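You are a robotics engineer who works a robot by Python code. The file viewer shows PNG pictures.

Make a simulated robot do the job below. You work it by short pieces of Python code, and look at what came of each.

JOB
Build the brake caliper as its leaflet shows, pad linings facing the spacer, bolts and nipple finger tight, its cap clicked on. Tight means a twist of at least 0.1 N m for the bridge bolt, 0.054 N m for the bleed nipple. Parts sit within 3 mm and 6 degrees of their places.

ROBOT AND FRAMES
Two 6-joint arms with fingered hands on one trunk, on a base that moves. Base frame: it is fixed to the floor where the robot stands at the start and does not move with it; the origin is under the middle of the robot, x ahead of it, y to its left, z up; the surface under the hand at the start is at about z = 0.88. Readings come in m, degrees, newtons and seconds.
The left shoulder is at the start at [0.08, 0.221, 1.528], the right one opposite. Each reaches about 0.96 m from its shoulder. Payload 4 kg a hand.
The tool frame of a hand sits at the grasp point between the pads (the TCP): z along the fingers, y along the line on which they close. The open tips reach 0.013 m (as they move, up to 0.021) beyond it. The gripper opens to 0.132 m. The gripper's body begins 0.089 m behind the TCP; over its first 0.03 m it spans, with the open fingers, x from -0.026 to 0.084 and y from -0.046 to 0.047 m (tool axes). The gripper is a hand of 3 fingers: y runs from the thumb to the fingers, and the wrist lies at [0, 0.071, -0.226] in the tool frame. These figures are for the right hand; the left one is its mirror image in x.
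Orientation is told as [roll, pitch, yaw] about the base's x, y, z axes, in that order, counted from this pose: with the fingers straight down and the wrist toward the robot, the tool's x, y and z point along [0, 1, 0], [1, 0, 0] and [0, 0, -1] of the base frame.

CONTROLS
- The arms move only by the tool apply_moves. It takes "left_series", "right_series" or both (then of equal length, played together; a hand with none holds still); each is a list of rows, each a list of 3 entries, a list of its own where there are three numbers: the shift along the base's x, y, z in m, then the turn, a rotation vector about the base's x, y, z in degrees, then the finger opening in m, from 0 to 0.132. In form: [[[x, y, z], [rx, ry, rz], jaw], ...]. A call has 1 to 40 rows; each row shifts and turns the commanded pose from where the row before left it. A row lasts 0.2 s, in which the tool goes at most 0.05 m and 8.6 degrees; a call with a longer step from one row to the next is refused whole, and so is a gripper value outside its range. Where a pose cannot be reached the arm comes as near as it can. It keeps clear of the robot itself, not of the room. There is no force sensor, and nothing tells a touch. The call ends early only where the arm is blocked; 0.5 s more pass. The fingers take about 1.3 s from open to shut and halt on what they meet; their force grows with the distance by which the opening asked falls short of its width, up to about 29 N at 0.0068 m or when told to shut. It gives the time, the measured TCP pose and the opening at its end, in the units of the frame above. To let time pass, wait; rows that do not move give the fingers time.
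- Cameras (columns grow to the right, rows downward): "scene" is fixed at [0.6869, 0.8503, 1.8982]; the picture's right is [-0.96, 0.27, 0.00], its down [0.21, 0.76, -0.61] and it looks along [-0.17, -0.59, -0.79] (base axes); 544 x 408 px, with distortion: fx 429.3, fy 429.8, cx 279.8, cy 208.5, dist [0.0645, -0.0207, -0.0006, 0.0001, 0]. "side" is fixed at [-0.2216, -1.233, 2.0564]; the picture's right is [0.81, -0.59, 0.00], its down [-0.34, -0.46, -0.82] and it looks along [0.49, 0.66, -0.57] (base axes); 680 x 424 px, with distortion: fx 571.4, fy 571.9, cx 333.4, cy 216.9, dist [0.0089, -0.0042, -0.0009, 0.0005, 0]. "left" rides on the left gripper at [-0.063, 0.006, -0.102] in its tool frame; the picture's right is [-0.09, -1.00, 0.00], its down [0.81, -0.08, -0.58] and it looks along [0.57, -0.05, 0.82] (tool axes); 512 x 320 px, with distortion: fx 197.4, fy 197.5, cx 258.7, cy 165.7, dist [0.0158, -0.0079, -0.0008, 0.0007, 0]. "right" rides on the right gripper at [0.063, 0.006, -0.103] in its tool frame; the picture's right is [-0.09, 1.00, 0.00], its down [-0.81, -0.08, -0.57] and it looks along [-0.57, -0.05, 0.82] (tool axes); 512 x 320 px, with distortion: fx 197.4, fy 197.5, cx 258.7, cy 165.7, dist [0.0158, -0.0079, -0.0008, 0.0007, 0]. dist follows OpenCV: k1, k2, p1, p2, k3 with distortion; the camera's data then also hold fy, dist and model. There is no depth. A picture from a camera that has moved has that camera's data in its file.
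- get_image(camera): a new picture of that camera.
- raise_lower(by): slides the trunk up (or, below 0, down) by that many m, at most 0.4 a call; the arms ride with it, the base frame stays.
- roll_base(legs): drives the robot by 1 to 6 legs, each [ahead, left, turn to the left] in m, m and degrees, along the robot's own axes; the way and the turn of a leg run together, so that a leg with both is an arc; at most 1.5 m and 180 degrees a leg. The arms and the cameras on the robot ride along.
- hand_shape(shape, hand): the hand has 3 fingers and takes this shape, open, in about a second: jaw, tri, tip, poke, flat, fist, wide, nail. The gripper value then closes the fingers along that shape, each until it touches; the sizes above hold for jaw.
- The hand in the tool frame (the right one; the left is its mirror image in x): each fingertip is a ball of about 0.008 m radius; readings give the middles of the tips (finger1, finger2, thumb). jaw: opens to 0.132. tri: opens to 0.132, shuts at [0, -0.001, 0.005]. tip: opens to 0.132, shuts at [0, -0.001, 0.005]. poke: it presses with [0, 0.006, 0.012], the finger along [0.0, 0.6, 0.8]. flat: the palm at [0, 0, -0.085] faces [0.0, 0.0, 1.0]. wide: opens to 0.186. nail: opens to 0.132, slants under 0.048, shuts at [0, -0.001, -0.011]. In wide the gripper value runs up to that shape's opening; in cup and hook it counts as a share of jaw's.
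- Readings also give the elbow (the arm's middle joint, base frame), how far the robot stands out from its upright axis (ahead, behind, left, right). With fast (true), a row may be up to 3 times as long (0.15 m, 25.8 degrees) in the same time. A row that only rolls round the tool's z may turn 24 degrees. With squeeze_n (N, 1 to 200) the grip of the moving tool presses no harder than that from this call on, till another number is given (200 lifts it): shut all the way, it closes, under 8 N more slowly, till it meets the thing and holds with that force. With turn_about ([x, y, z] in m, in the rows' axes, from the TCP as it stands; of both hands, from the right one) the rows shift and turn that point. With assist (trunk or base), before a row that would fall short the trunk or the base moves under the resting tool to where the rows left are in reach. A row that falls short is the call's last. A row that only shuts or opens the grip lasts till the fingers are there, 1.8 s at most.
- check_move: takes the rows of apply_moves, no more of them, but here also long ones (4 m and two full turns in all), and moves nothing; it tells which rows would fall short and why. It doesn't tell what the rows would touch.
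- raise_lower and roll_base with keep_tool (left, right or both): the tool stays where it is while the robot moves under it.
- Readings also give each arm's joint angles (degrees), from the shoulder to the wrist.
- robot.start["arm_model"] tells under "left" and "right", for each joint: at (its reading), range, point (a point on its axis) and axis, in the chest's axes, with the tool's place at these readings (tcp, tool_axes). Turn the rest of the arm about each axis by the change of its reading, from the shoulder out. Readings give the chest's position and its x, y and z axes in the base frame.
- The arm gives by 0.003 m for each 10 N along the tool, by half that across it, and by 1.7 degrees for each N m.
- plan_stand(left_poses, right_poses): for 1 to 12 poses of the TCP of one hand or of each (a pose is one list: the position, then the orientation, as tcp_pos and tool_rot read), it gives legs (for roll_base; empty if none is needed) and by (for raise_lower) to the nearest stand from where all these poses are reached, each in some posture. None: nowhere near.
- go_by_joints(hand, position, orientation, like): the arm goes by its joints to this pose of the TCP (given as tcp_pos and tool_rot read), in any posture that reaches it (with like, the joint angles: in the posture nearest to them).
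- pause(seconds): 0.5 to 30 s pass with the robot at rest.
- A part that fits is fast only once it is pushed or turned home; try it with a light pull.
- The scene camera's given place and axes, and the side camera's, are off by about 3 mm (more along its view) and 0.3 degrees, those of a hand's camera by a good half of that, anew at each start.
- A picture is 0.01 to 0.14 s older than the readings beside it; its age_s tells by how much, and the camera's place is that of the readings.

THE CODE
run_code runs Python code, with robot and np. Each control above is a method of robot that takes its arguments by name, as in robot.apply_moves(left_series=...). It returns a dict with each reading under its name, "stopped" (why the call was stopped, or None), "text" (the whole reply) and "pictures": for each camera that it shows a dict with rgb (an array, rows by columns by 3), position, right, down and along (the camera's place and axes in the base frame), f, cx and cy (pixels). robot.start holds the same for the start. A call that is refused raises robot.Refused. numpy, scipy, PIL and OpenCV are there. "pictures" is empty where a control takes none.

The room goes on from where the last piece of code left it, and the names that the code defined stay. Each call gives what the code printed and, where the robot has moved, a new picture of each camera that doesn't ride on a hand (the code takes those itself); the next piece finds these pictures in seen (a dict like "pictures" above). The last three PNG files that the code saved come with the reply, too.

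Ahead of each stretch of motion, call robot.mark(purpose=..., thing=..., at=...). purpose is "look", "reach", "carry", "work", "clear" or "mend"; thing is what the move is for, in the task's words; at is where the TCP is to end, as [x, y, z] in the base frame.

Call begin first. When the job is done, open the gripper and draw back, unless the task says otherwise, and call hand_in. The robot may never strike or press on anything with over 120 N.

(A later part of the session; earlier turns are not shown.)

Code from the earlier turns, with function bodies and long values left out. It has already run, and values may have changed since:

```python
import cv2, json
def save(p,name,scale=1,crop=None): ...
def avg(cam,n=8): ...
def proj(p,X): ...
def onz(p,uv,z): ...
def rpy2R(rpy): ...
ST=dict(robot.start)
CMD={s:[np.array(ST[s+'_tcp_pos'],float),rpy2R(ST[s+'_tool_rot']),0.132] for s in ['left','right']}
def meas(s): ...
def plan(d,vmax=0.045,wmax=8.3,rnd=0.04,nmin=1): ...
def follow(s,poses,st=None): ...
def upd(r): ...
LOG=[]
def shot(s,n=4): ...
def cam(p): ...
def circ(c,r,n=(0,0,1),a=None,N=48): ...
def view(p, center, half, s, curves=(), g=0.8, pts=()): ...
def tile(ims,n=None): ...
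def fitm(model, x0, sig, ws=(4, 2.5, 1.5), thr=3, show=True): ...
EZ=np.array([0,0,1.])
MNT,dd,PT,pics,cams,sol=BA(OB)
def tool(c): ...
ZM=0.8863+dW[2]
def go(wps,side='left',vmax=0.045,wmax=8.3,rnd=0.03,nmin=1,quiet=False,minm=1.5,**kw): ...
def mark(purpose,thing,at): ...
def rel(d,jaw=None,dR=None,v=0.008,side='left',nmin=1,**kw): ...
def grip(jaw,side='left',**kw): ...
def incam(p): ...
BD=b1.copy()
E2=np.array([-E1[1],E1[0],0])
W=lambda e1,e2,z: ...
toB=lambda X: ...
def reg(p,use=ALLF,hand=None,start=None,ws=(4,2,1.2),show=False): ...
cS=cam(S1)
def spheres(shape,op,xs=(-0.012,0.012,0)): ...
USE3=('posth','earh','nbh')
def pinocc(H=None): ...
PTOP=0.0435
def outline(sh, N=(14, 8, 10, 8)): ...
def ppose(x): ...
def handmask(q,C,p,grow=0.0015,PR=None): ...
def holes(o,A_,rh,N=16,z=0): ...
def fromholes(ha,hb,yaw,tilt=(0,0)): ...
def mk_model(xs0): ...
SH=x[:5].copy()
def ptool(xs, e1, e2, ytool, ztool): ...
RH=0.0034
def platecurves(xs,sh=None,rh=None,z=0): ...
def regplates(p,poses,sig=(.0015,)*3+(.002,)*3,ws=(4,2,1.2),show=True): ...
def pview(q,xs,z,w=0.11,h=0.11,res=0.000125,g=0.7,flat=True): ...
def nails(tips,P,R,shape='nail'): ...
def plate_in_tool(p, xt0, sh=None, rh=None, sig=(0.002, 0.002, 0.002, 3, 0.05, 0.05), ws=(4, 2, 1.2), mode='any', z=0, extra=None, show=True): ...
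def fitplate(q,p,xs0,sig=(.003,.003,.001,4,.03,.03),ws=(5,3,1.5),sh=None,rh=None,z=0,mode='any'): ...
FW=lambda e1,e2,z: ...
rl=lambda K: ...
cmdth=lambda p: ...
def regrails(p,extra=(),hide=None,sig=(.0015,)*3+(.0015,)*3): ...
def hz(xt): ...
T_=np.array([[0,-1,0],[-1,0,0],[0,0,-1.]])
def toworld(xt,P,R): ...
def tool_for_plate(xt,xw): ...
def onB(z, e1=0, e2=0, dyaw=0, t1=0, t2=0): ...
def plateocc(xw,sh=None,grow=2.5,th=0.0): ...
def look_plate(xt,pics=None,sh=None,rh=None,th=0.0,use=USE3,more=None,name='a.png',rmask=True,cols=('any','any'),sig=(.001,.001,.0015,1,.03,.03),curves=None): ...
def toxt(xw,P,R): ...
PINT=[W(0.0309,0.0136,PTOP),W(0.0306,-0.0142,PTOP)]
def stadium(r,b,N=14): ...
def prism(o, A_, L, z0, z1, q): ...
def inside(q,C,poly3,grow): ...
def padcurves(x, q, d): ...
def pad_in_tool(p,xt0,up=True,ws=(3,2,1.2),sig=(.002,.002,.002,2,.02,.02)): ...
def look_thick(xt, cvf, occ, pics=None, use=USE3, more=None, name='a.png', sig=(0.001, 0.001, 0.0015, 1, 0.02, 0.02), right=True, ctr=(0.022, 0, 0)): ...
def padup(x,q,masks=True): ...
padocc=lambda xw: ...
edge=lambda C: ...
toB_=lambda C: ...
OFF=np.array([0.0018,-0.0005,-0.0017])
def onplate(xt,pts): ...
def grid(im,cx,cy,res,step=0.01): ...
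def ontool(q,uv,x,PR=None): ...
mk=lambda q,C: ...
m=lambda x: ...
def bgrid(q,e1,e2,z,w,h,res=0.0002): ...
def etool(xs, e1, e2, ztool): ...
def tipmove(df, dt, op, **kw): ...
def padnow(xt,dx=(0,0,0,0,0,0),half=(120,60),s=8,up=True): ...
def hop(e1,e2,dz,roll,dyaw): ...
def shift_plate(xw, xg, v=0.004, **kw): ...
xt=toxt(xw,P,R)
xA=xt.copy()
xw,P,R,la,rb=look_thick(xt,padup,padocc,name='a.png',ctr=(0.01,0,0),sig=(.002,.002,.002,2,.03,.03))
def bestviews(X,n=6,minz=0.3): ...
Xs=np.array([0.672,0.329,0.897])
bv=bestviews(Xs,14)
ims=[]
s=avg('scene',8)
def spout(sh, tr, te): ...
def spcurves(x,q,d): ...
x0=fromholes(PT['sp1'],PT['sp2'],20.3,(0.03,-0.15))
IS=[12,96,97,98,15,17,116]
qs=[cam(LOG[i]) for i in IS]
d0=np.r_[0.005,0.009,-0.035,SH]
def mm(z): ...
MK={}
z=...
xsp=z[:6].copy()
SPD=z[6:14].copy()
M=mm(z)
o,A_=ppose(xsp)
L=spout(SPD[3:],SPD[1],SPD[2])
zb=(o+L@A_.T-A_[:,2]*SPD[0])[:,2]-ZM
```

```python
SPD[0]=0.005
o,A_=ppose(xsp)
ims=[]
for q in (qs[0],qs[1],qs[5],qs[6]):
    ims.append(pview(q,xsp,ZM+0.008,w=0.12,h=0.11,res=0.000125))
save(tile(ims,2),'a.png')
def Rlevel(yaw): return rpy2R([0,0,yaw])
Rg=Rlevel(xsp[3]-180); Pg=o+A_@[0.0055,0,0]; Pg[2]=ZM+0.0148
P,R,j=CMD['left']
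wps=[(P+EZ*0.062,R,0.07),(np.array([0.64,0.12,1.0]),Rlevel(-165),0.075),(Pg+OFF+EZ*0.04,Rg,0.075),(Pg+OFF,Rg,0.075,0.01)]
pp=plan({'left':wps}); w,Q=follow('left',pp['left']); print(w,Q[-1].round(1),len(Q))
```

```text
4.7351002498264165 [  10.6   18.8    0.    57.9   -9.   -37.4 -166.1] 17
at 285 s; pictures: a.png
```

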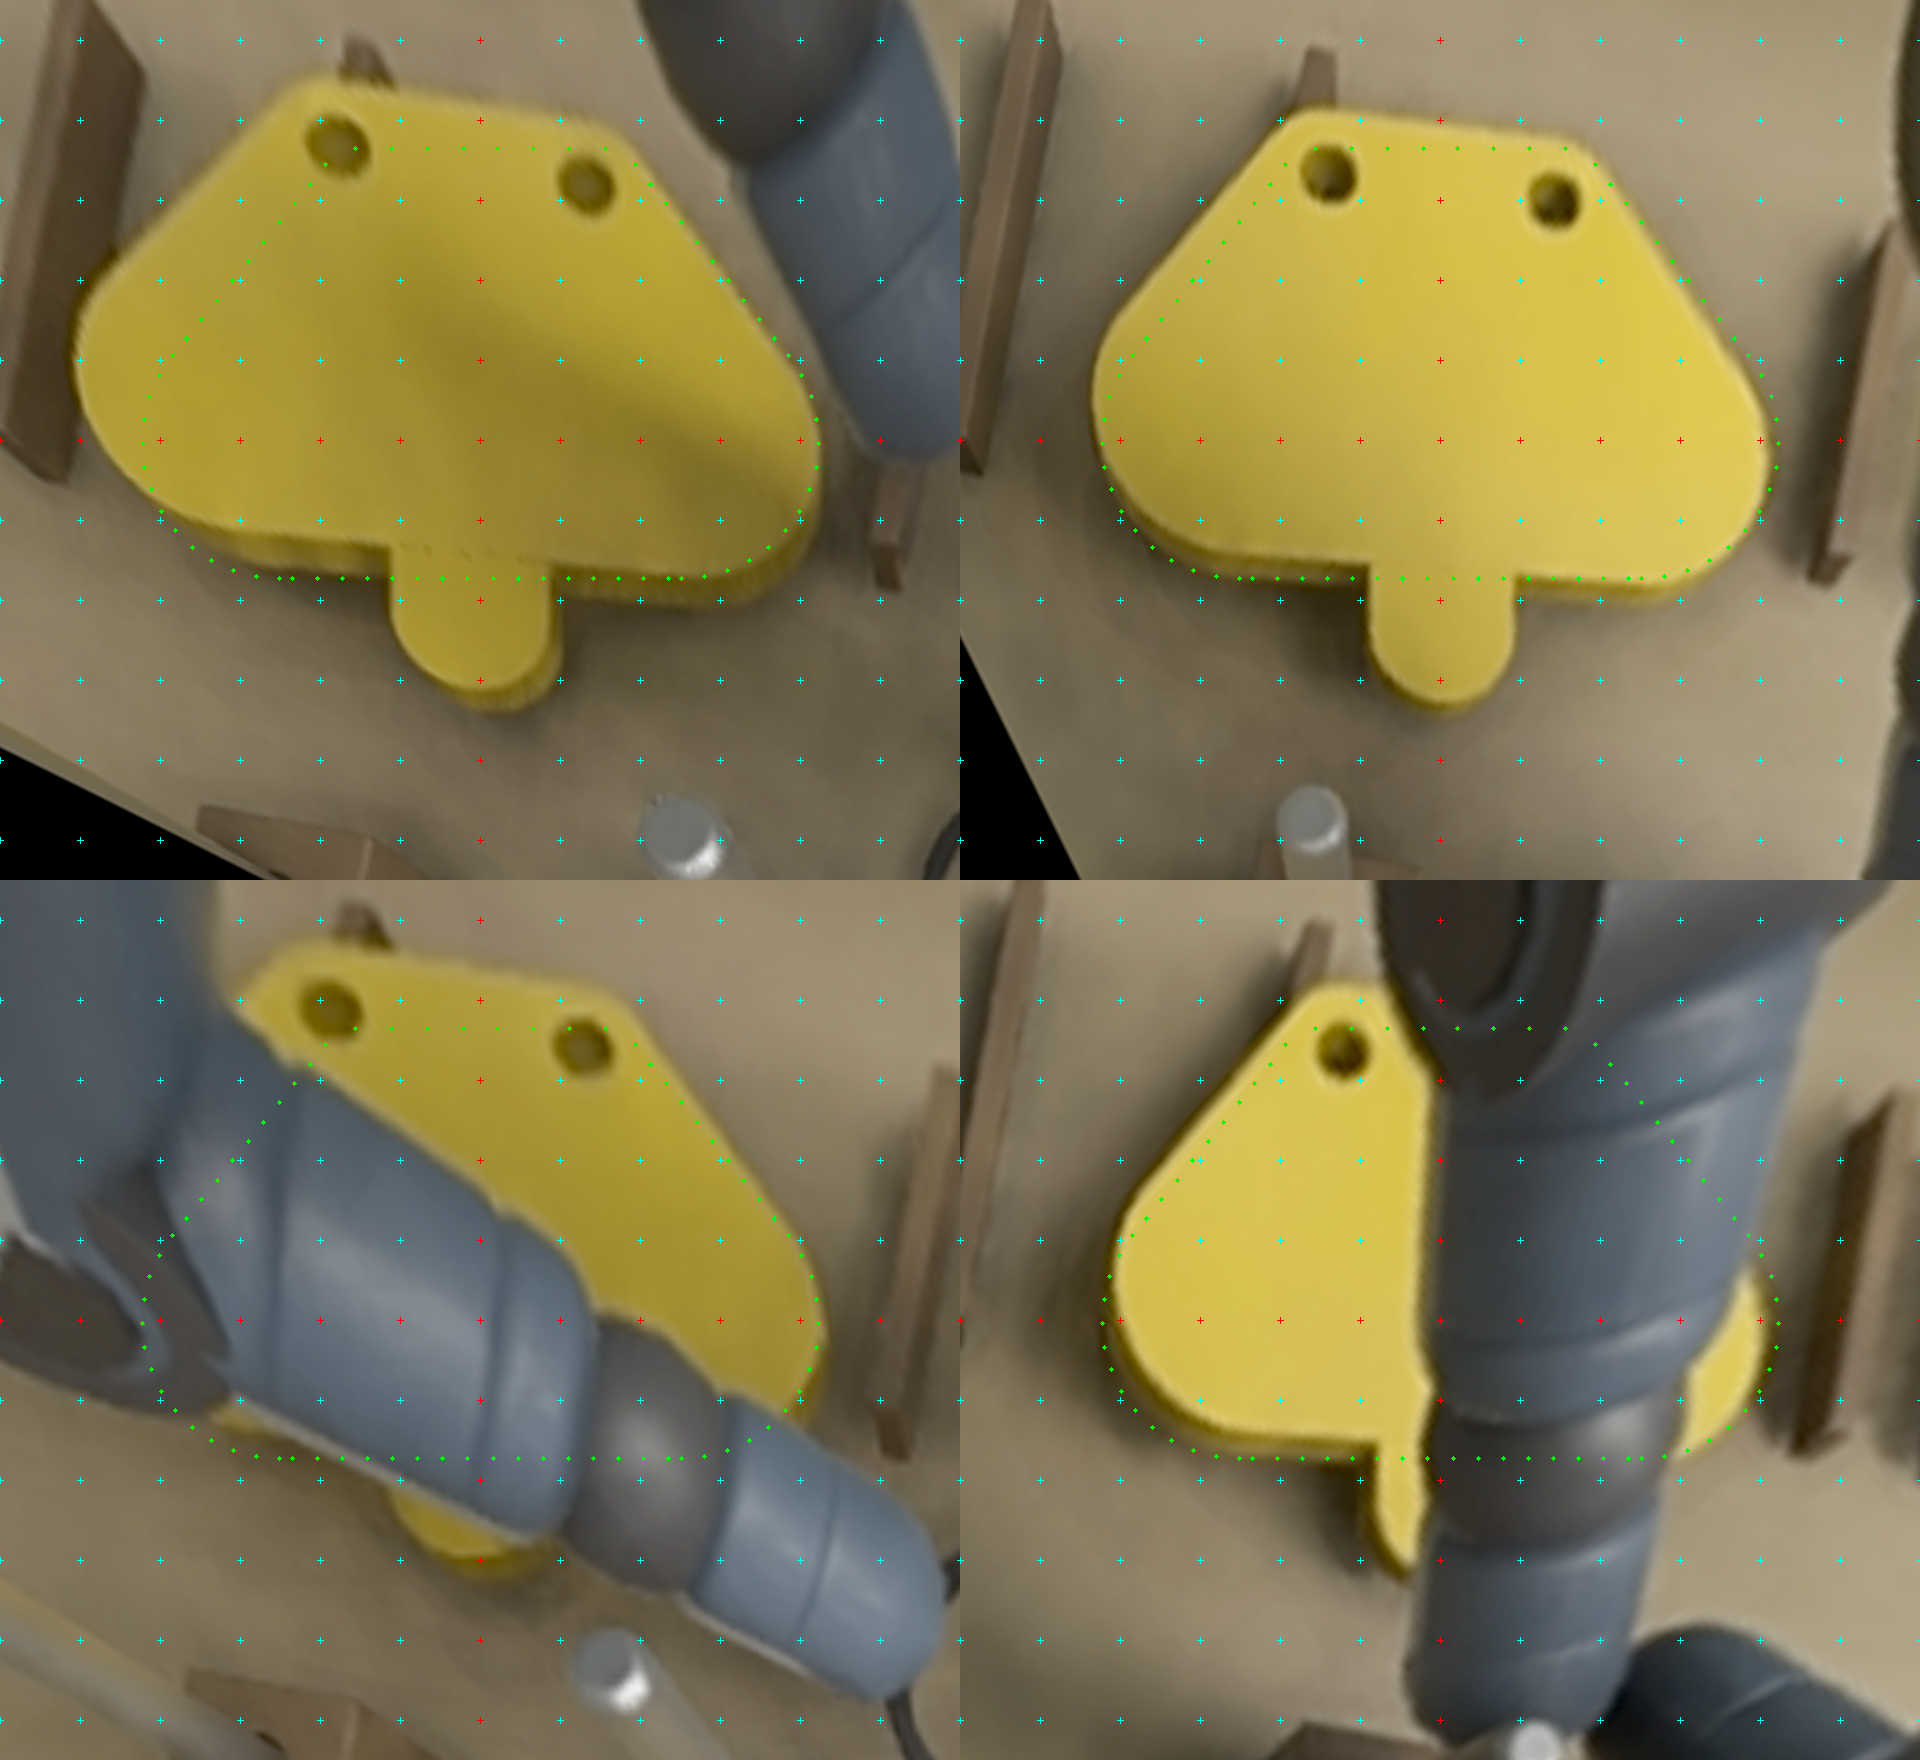

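```python
Rg=Rlevel(xsp[3]-180+1.0); Pg=o+A_@[0.0053,0,0]; Pg[2]=ZM+0.0145
P,R,j=CMD['left']
mark('reach','spacer',Pg)
go([(P+EZ*0.06,R,0.071,0.025),(np.array([0.635,0.12,0.995]),Rlevel(-166),0.071),(Pg+OFF+EZ*0.045,Rg,0.071),(Pg+OFF+EZ*0.018,Rg,0.071,0.015)])
def sp_in_tool(p,xt0,ws=(5,3,2,1.2),sig=(.003,.003,.003,3,.04,.04)):
    t=incam(p); PR=(np.zeros(3),np.eye(3)); tq=dict(position=T_@t['position'])
    cv=lambda x:[C@T_.T for C in spcurves(x,tq,SPD)[0][1:]]
    mk=[handmask2(t,C,p,PR=PR) for C in cv(xt0)]
    m=lambda x:[(t,C,'any',True,k) for C,k in zip(cv(x),mk)]
    x,E=fitm(m,xt0,sig,ws=ws); t['feat']=np.vstack([k[1][k[4]] for k in m(x)]); return x,t
def spheres2(p):
    # jaw shape from the read fingertips, with the measured slant of the last links
    S=[]
    for i,v in enumerate(p['tips']):
        v=np.array(v); y=abs(v[1]); sg=1 if i<2 else -1
        if i<2: dip=[np.interp(y,[.005,.028,.041,.051,.074],[.025,.042,.052,.0586,.0686]),np.interp(y,[.005,.074],[-.0103,-.017])]; pip=[np.interp(y,[.005,.028,.051,.074],[.04,.05,.058,.06]),np.interp(y,[.005,.074],[-.041,-.048])]
        else: dip=[np.interp(y,[.009,.075],[.021,.071]),-0.014]; pip=[np.interp(y,[.009,.075],[.043,.057]),-0.046]
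        ch=np.array([v,[v[0],sg*dip[0],dip[1]],[v[0],sg*pip[0],pip[1]],[v[0],sg*0.023,-0.09]]); rr=[0.008,0.0095,0.012,0.013] if i<2 else [0.009,0.01,0.0125,0.014]
        for k in range(3):
            for u_ in np.linspace(0,1,7)[:-1]: S.append([*(ch[k]+(ch[k+1]-ch[k])*u_),rr[k]+(rr[k+1]-rr[k])*u_])
        for dx in (-0.005,0.005): S.append([*(ch[2]+[dx,0,0]),0.0105])
    return np.array(S)
def handmask2(q,C,p,grow=0.0015,PR=None):
    P,R=PR if PR is not None else tool(q); S=spheres2(p) if p['shape']=='jaw' else spheres(p['shape'],p['open']); X=P+S[:,:3]@R.T
    o=q['position']; d=C-o; L=np.linalg.norm(d,axis=1); d=d/L[:,None]; s=d@(X-o).T
    dist=np.sqrt(np.maximum(np.sum((X-o)**2,1)[None]-s*s,0)); return ~((dist<S[None,:,3]+grow)&(s<L[:,None]+0.004)).any(1)
handmask_old=handmask; handmask=handmask2
def spnow(xt,dx=(0,0,0,0,0,0),half=(100,70),s=8):
    a=shot('left',6); xt,t=sp_in_tool(a,xt+np.array(dx)); print(xt,onplate(xt,a['tips']),a['tips'])
    save(view(t,T_@xt[:3],half,s,[t['feat']]),'a.png'); return xt,a
P,R=meas('left'); xt,a=spnow(toxt(xsp,P,R)); print(toxt(xsp,P,R)); P,R=tool(cam(a)); print(toworld(xt,P,R))
```

```text
left pos [0.6754 0.3307 0.9192] rot [0.2, 0.0, -159.6] err mm [-1.6  0.9  1. ] deg [-0.2 -0.1  0.1] open 0.07 q [10.4, 16.7, 0.0, 64.7, -9.2, -42.0, -165.3] t 288.4
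n 110 median px 0.09 sd [0.0001 0.0002 0.0004 0.2228 0.008  0.0084]
[-0.0073  0.0006 -0.0211 -1.2237 -0.0259 -0.133 ] [array([-35.9,  12.6,  15.1]), array([-34.9, -10.8,  18.3]), array([53.1,  3.8, 15.1])] [[-0.0118, 0.0433, 0.0053], [0.0118, 0.0428, 0.0052], [-0.0012, -0.0455, 0.0044]]
[-0.0057 -0.0001 -0.0208 -1.1504 -0.0251 -0.1348]
[ 0.6689  0.3289  0.8973 19.1098  0.0202 -0.1279]
at 288 s; pictures: scene, side, a.png
```

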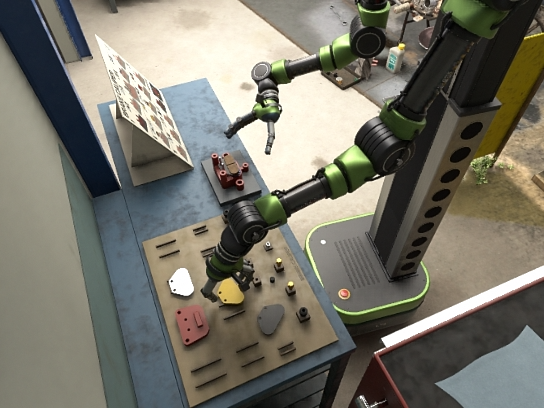

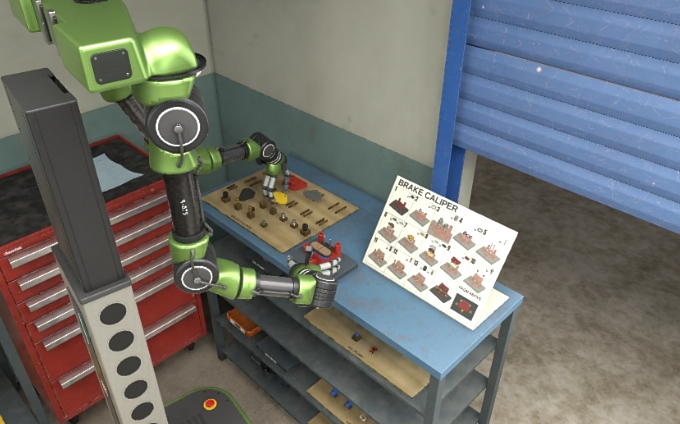

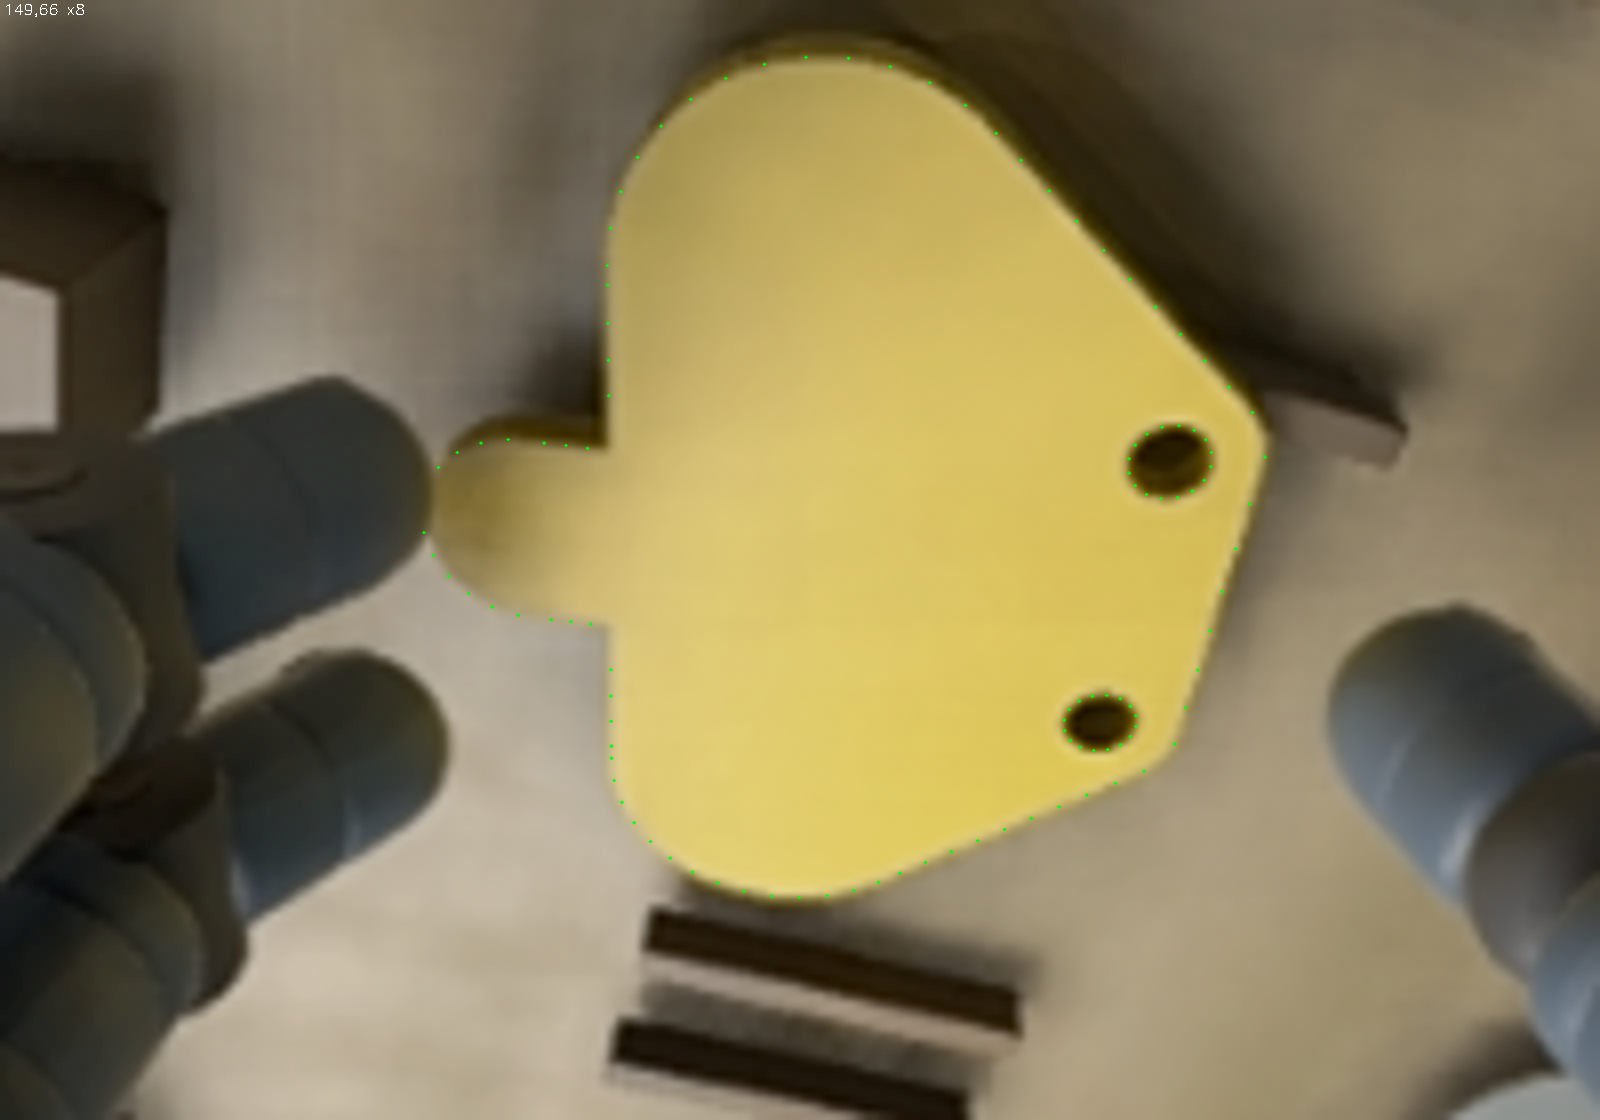

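```python
P,R,j=CMD['left']; d=R@np.array([-0.0013,0.003,0.0178])
go([(P+d*[1,1,0.3],R,j,0.007),(P+d,R,j,0.007)],rnd=0.003)
xt,a=spnow(xt,(0.003,-0.0013,0.0175,0,0,0))
```

```text
left pos [0.6728 0.331  0.9031] rot [0.2, -0.1, -159.6] err mm [-0.9  1.   2.7] deg [-0.2  0.   0.1] open 0.0707 q [10.6, 17.0, 0.0, 61.5, -9.5, -39.2, -164.9] t 289.5
n 113 median px 0.10 sd [0.0001 0.0002 0.0004 0.2124 0.0068 0.0069]
[-0.0039 -0.0013 -0.0052 -1.1858 -0.029  -0.132 ] [array([-39.7,  12.3,  -0.7]), array([-38.7, -11.1,   2.5]), array([49.3,  3.4, -1. ])] [[-0.0118, 0.0433, 0.0053], [0.0118, 0.0428, 0.0052], [-0.0012, -0.0455, 0.0044]]
at 289 s; pictures: scene, side, a.png
```

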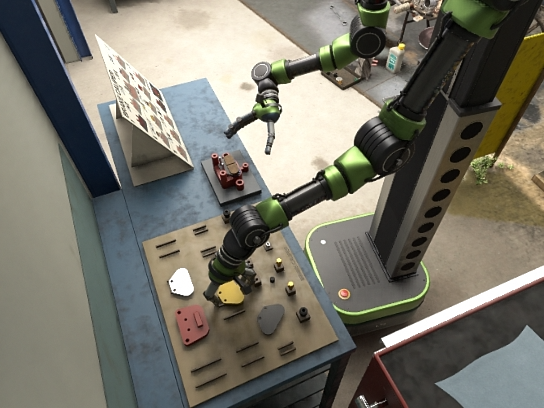

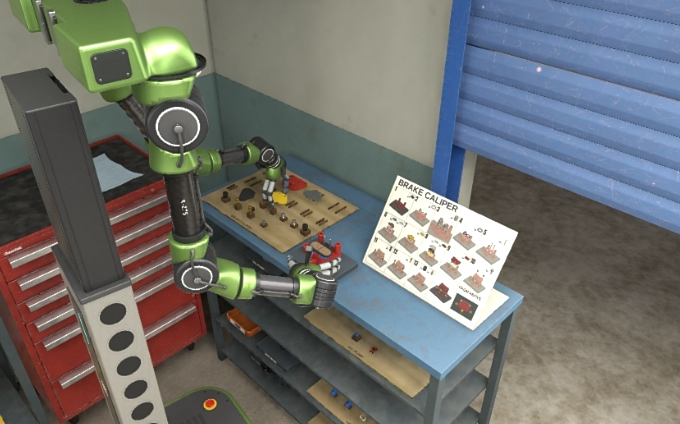

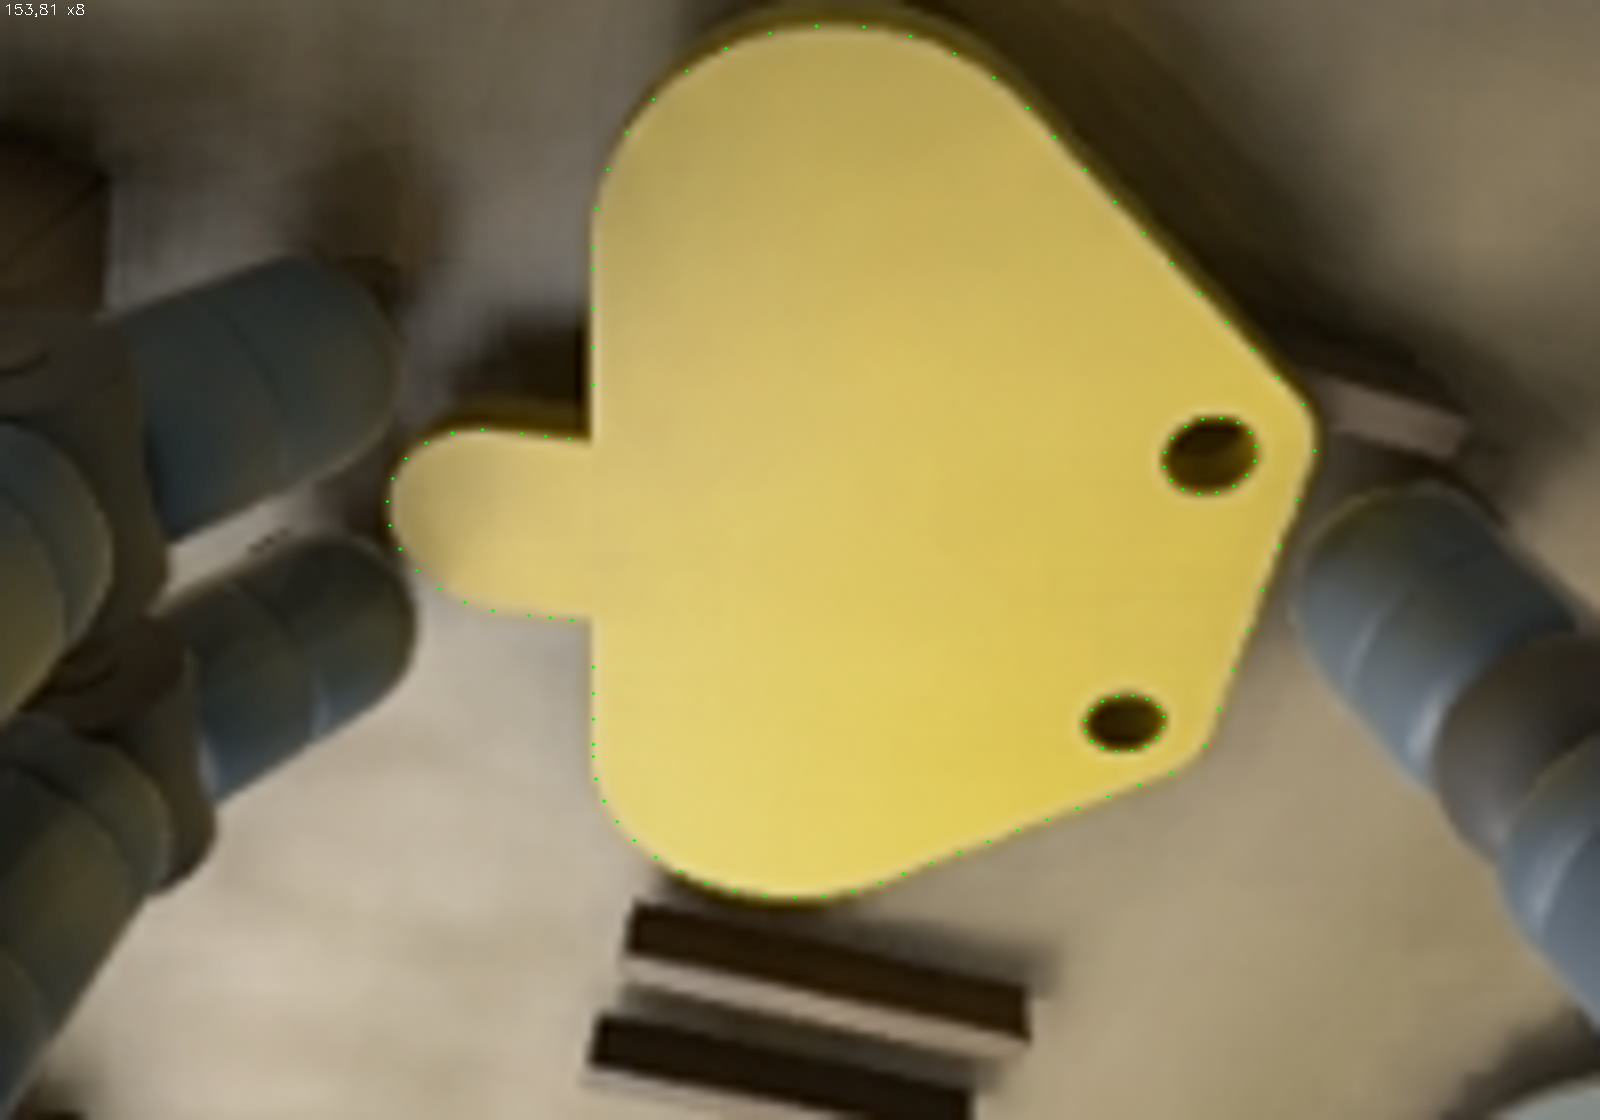

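```python
P,R,j=CMD['left']; rel(R@np.array([0.0006,0,0.002]))
grip(0.0,squeeze_n=6)
xt,a=spnow(xt,(0,0.0006,0.0015,0,0,0))
```

```text
left pos [0.6744 0.3312 0.903 ] rot [0.2, -0.4, -159.8] err mm [0.5 1.8 4.6] deg [-0.3  0.3 -0.1] open 0.0706 q [10.5, 17.4, 0.0, 60.8, -9.6, -39.1, -164.8] t 289.9
opening 0.0608 [[-0.0123, 0.0407, 0.005], [0.0117, 0.0365, 0.005], [0.0, -0.0399, 0.0036]] [0.6739, 0.3307, 0.9028] t 291.0
n 103 median px 0.08 sd [0.0001 0.0002 0.0004 0.2061 0.0069 0.0074]
[-0.0047  0.0005 -0.0042 -3.2742 -0.032  -0.132 ] [array([-36.7,   9.6,  -1.2]), array([-31.1, -13.9,   1.8]), array([44.5,  1.9, -0.8])] [[-0.0123, 0.0407, 0.005], [0.0117, 0.0365, 0.005], [0.0, -0.0399, 0.0036]]
at 291 s; pictures: scene, side, a.png
```

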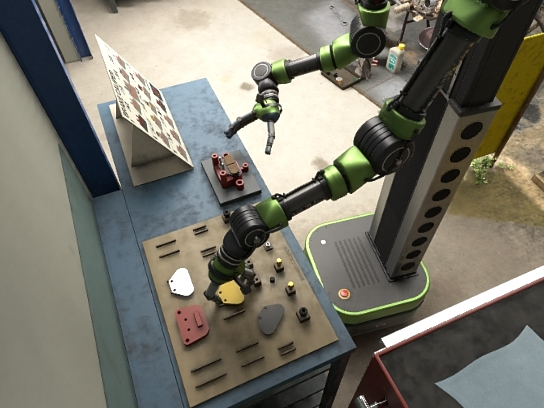

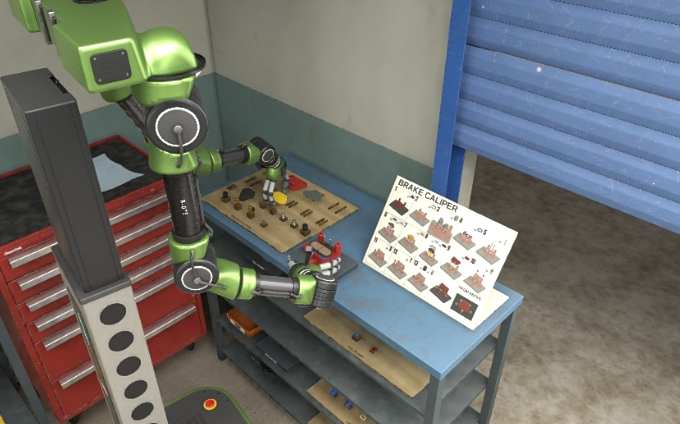

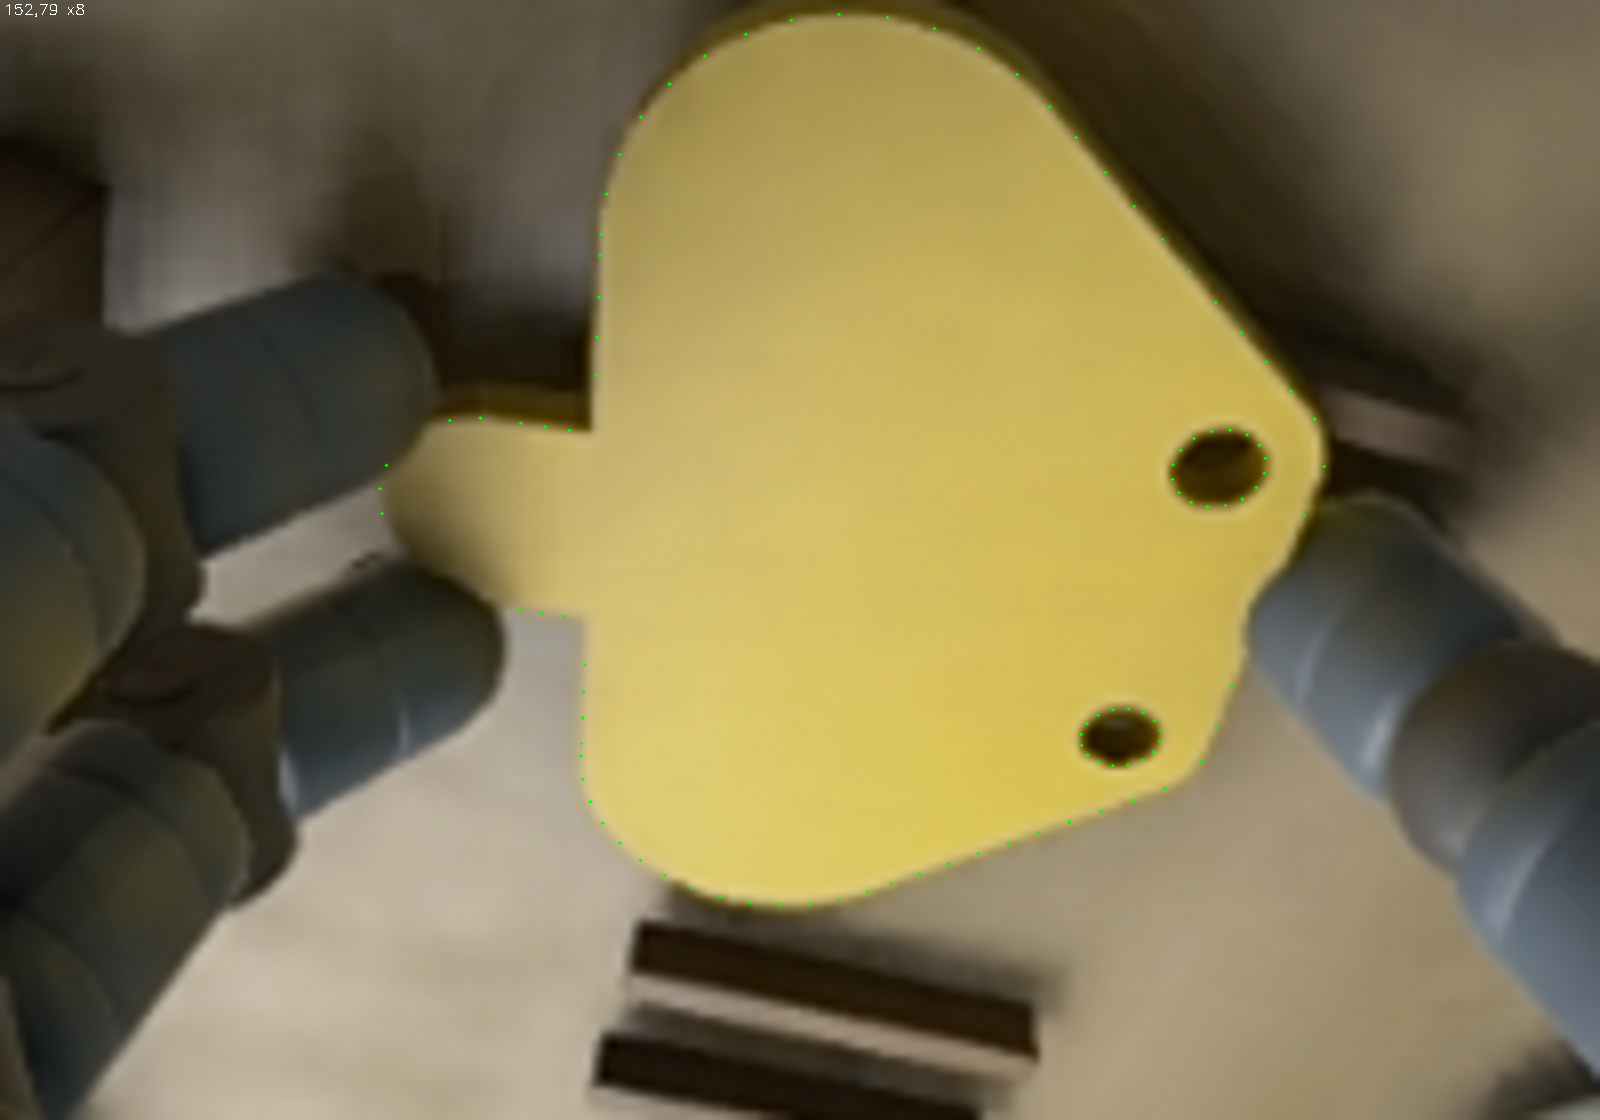

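```python
mark('carry','spacer',W(0.005,0,0.024))
xA=xt.copy(); rel([0,0,0.012],v=0.006)
xt,a=spnow(xt); print('slip',xt-xA); xB=xt.copy()
import time; time.sleep(1.5)
xt,a=spnow(xt); print('creep',xt-xB)
```

```text
left pos [0.6742 0.3301 0.9121] rot [0.3, 0.0, -159.7] err mm [0.3 0.7 1.7] deg [-0.3 -0.1  0. ] open 0.059 q [10.4, 16.4, 0.0, 63.8, -9.4, -40.9, -165.0] t 292.0
n 97 median px 0.11 sd [0.0001 0.0002 0.0004 0.2273 0.0076 0.0076]
[-0.0053  0.0006 -0.0042 -3.4039 -0.0461 -0.1761] [array([-36.1,   9.5,  -1.2]), array([-29.6, -14.6,   3. ]), array([43. ,  1.3, -1.3])] [[-0.0123, 0.0407, 0.005], [0.0125, 0.0357, 0.0049], [0.0004, -0.0378, 0.0037]]
slip [-0.0006  0.0001 -0.     -0.1297 -0.0141 -0.0441]
n 97 median px 0.11 sd [0.0001 0.0002 0.0004 0.2272 0.0075 0.0075]
[-0.0053  0.0006 -0.0042 -3.4034 -0.046  -0.1763] [array([-36.1,   9.5,  -1.2]), array([-29.6, -14.6,   2.9]), array([43. ,  1.3, -1.3])] [[-0.0123, 0.0407, 0.005], [0.0125, 0.0357, 0.0049], [0.0004, -0.0378, 0.0037]]
creep [-0.      0.      0.      0.0005  0.0001 -0.0002]
at 292 s; pictures: scene, side, a.png
```

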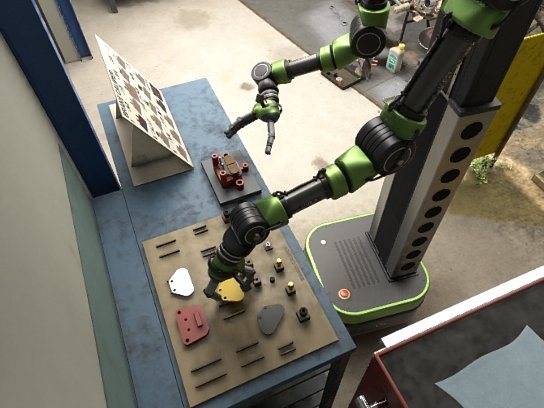

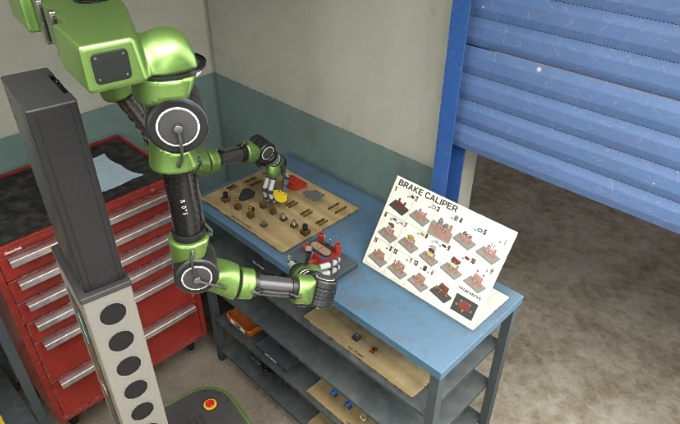

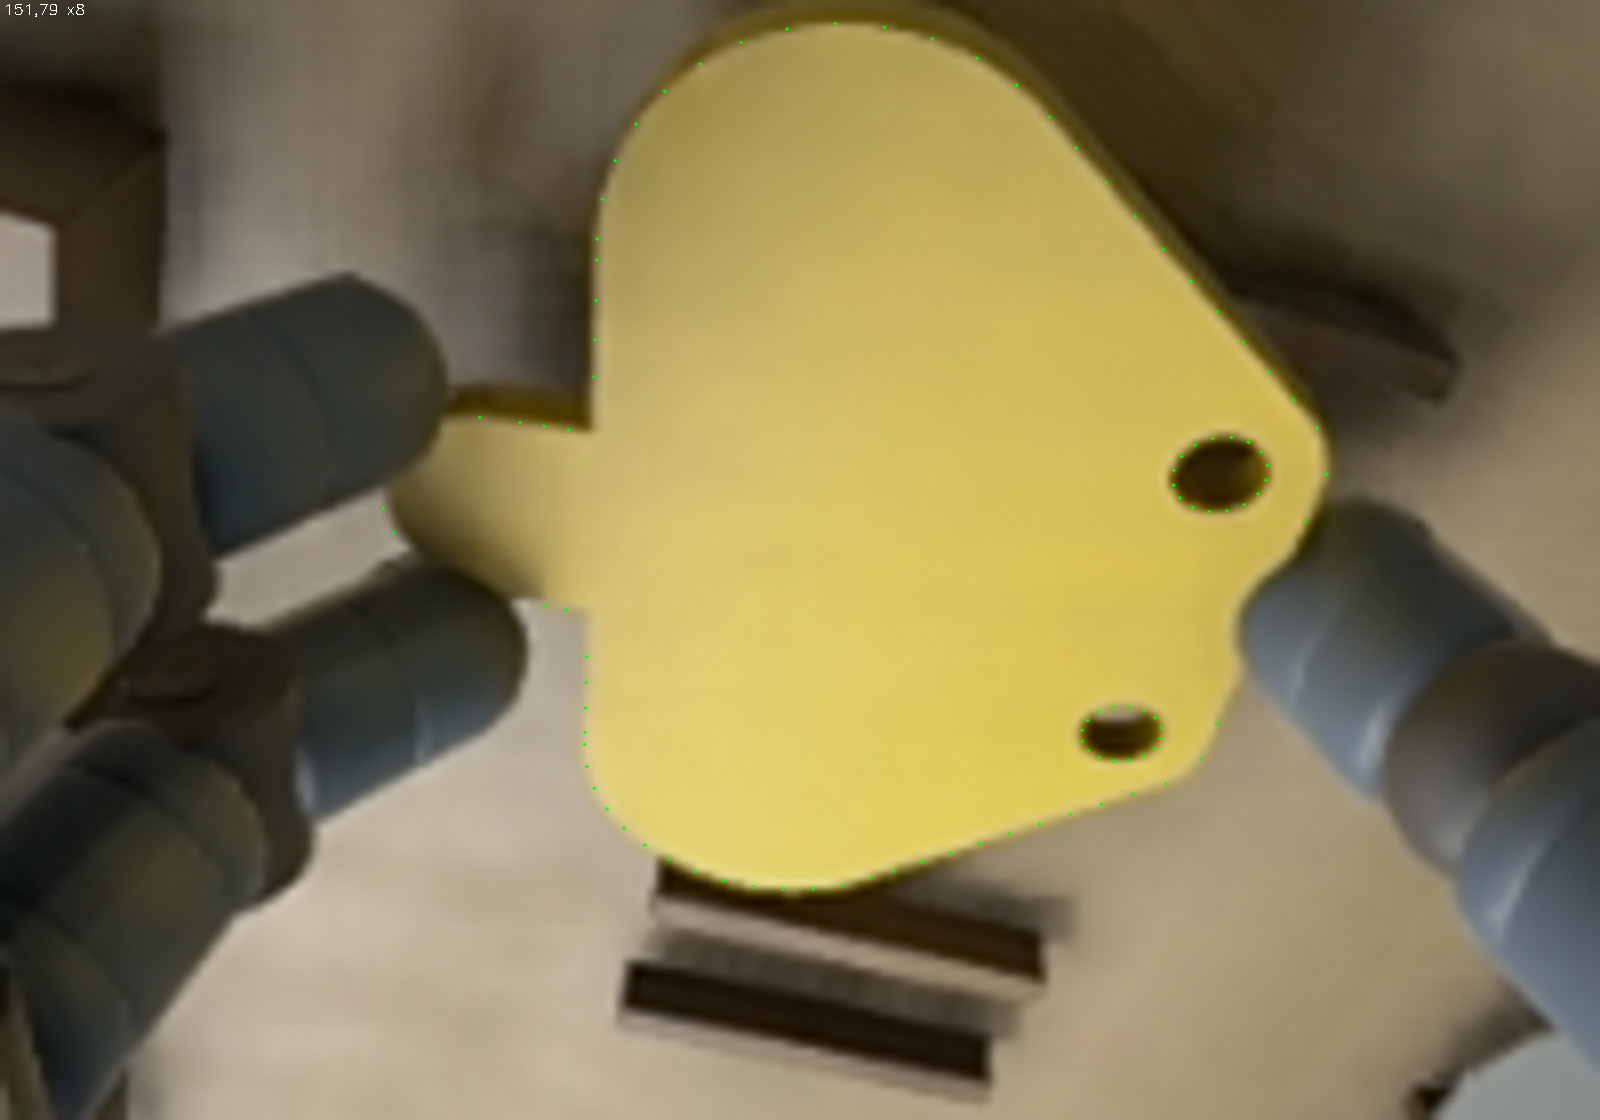

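```python
upd(robot.pause(seconds=2.0))
xt,a=spnow(xt); print('creep',xt-xB,ST['time'])
```

```text
n 97 median px 0.10 sd [0.0001 0.0002 0.0004 0.2254 0.0073 0.0075]
[-0.0053  0.0006 -0.0042 -3.4034 -0.0457 -0.1765] [array([-36.1,   9.5,  -1.2]), array([-29.6, -14.6,   2.9]), array([43. ,  1.3, -1.3])] [[-0.0123, 0.0407, 0.005], [0.0125, 0.0357, 0.0049], [0.0004, -0.0378, 0.0037]]
creep [-0.      0.      0.      0.0005  0.0004 -0.0003] 294.0
at 294 s; pictures: scene, side, a.png
```

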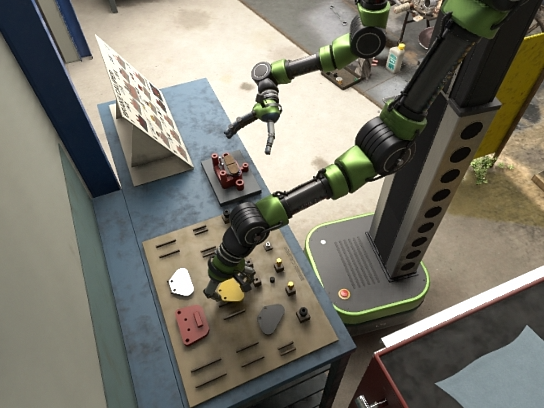

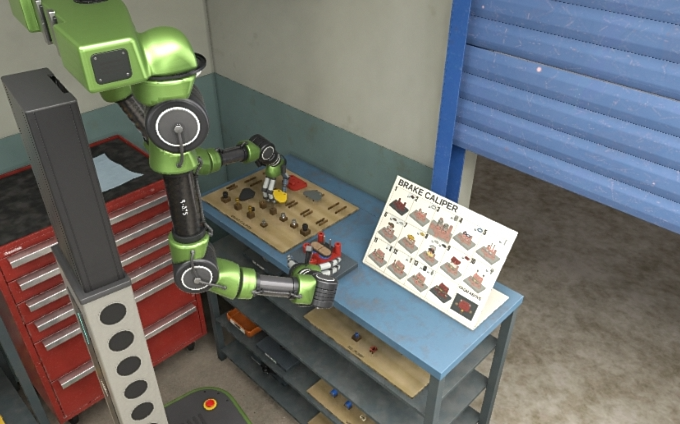

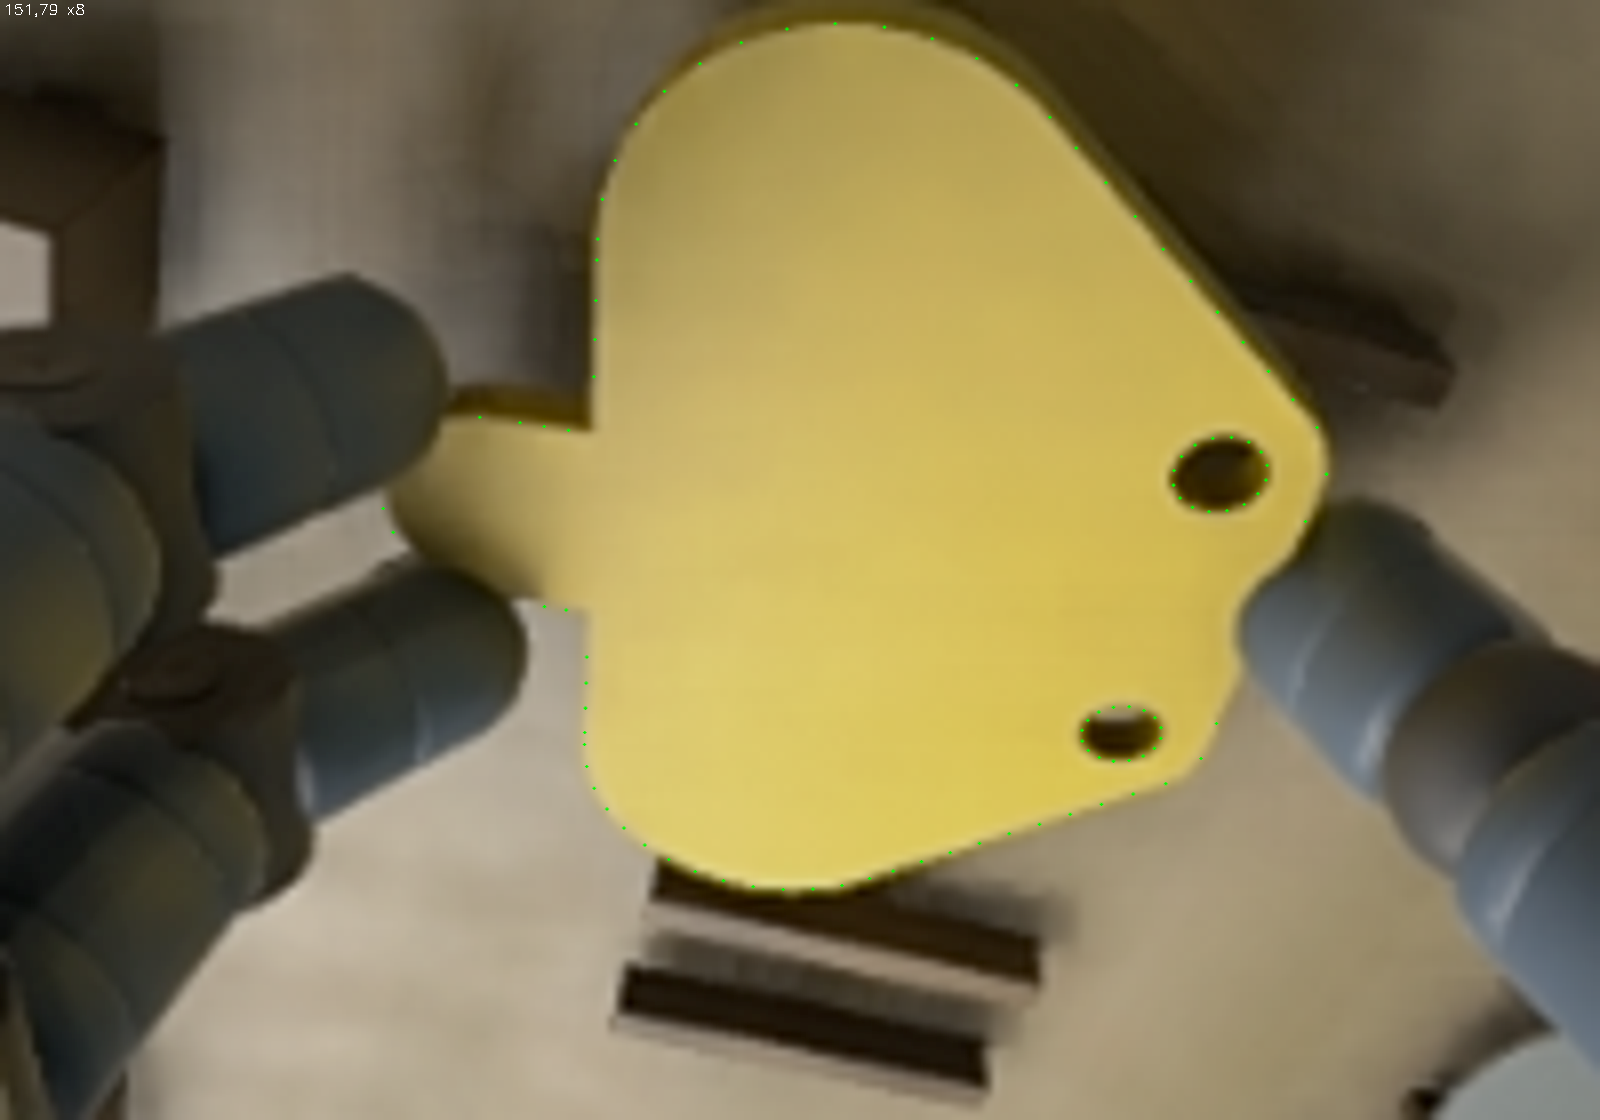

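```python
b=shot('right',10); rb=reg(b,USE3)
def pintops(rb,guess):
    out=[]; f=rb['f32'].mean(2)
    for c in guess:
        uv=proj(rb,c)[0]; x0,y0=int(round(uv[0])),int(round(uv[1])); w=f[y0-4:y0+6,x0-5:x0+6]
        m=np.clip((w-(w.max()*0.65+np.median(w)*0.35))/(w.max()*0.1),0,1); I,J=np.mgrid[:m.shape[0],:m.shape[1]]
        p_=np.array([[x0-5+(J*m).sum()/m.sum(),y0-4+(I*m).sum()/m.sum()]]); out.append(toB(onz(rb,p_,BD[2]+PTOP-0.0004)[0])*1e3)
    return out
print(pintops(rb,[W(0.030,0.0137,PTOP),W(0.030,-0.0143,PTOP)]))
rb0=reg(LOG[166],USE3); print('before the pad',pintops(rb0,PINT))
save(view(rb,W(0.01,0,0.02),(65,50),12,[circ(W(0.030,0.0137,PTOP),0.0029),circ(W(0.030,-0.0143,PTOP),0.0029)],g=0.8),'b.png')
```

```text
[array([29.0282, 11.9683, 43.1   ]), array([ 27.9153, -15.6449,  43.1   ])]
before the pad [array([30.0307, 12.4642, 43.1   ]), array([ 29.4913, -15.37  ,  43.1   ])]
at 294 s; pictures: b.png
```

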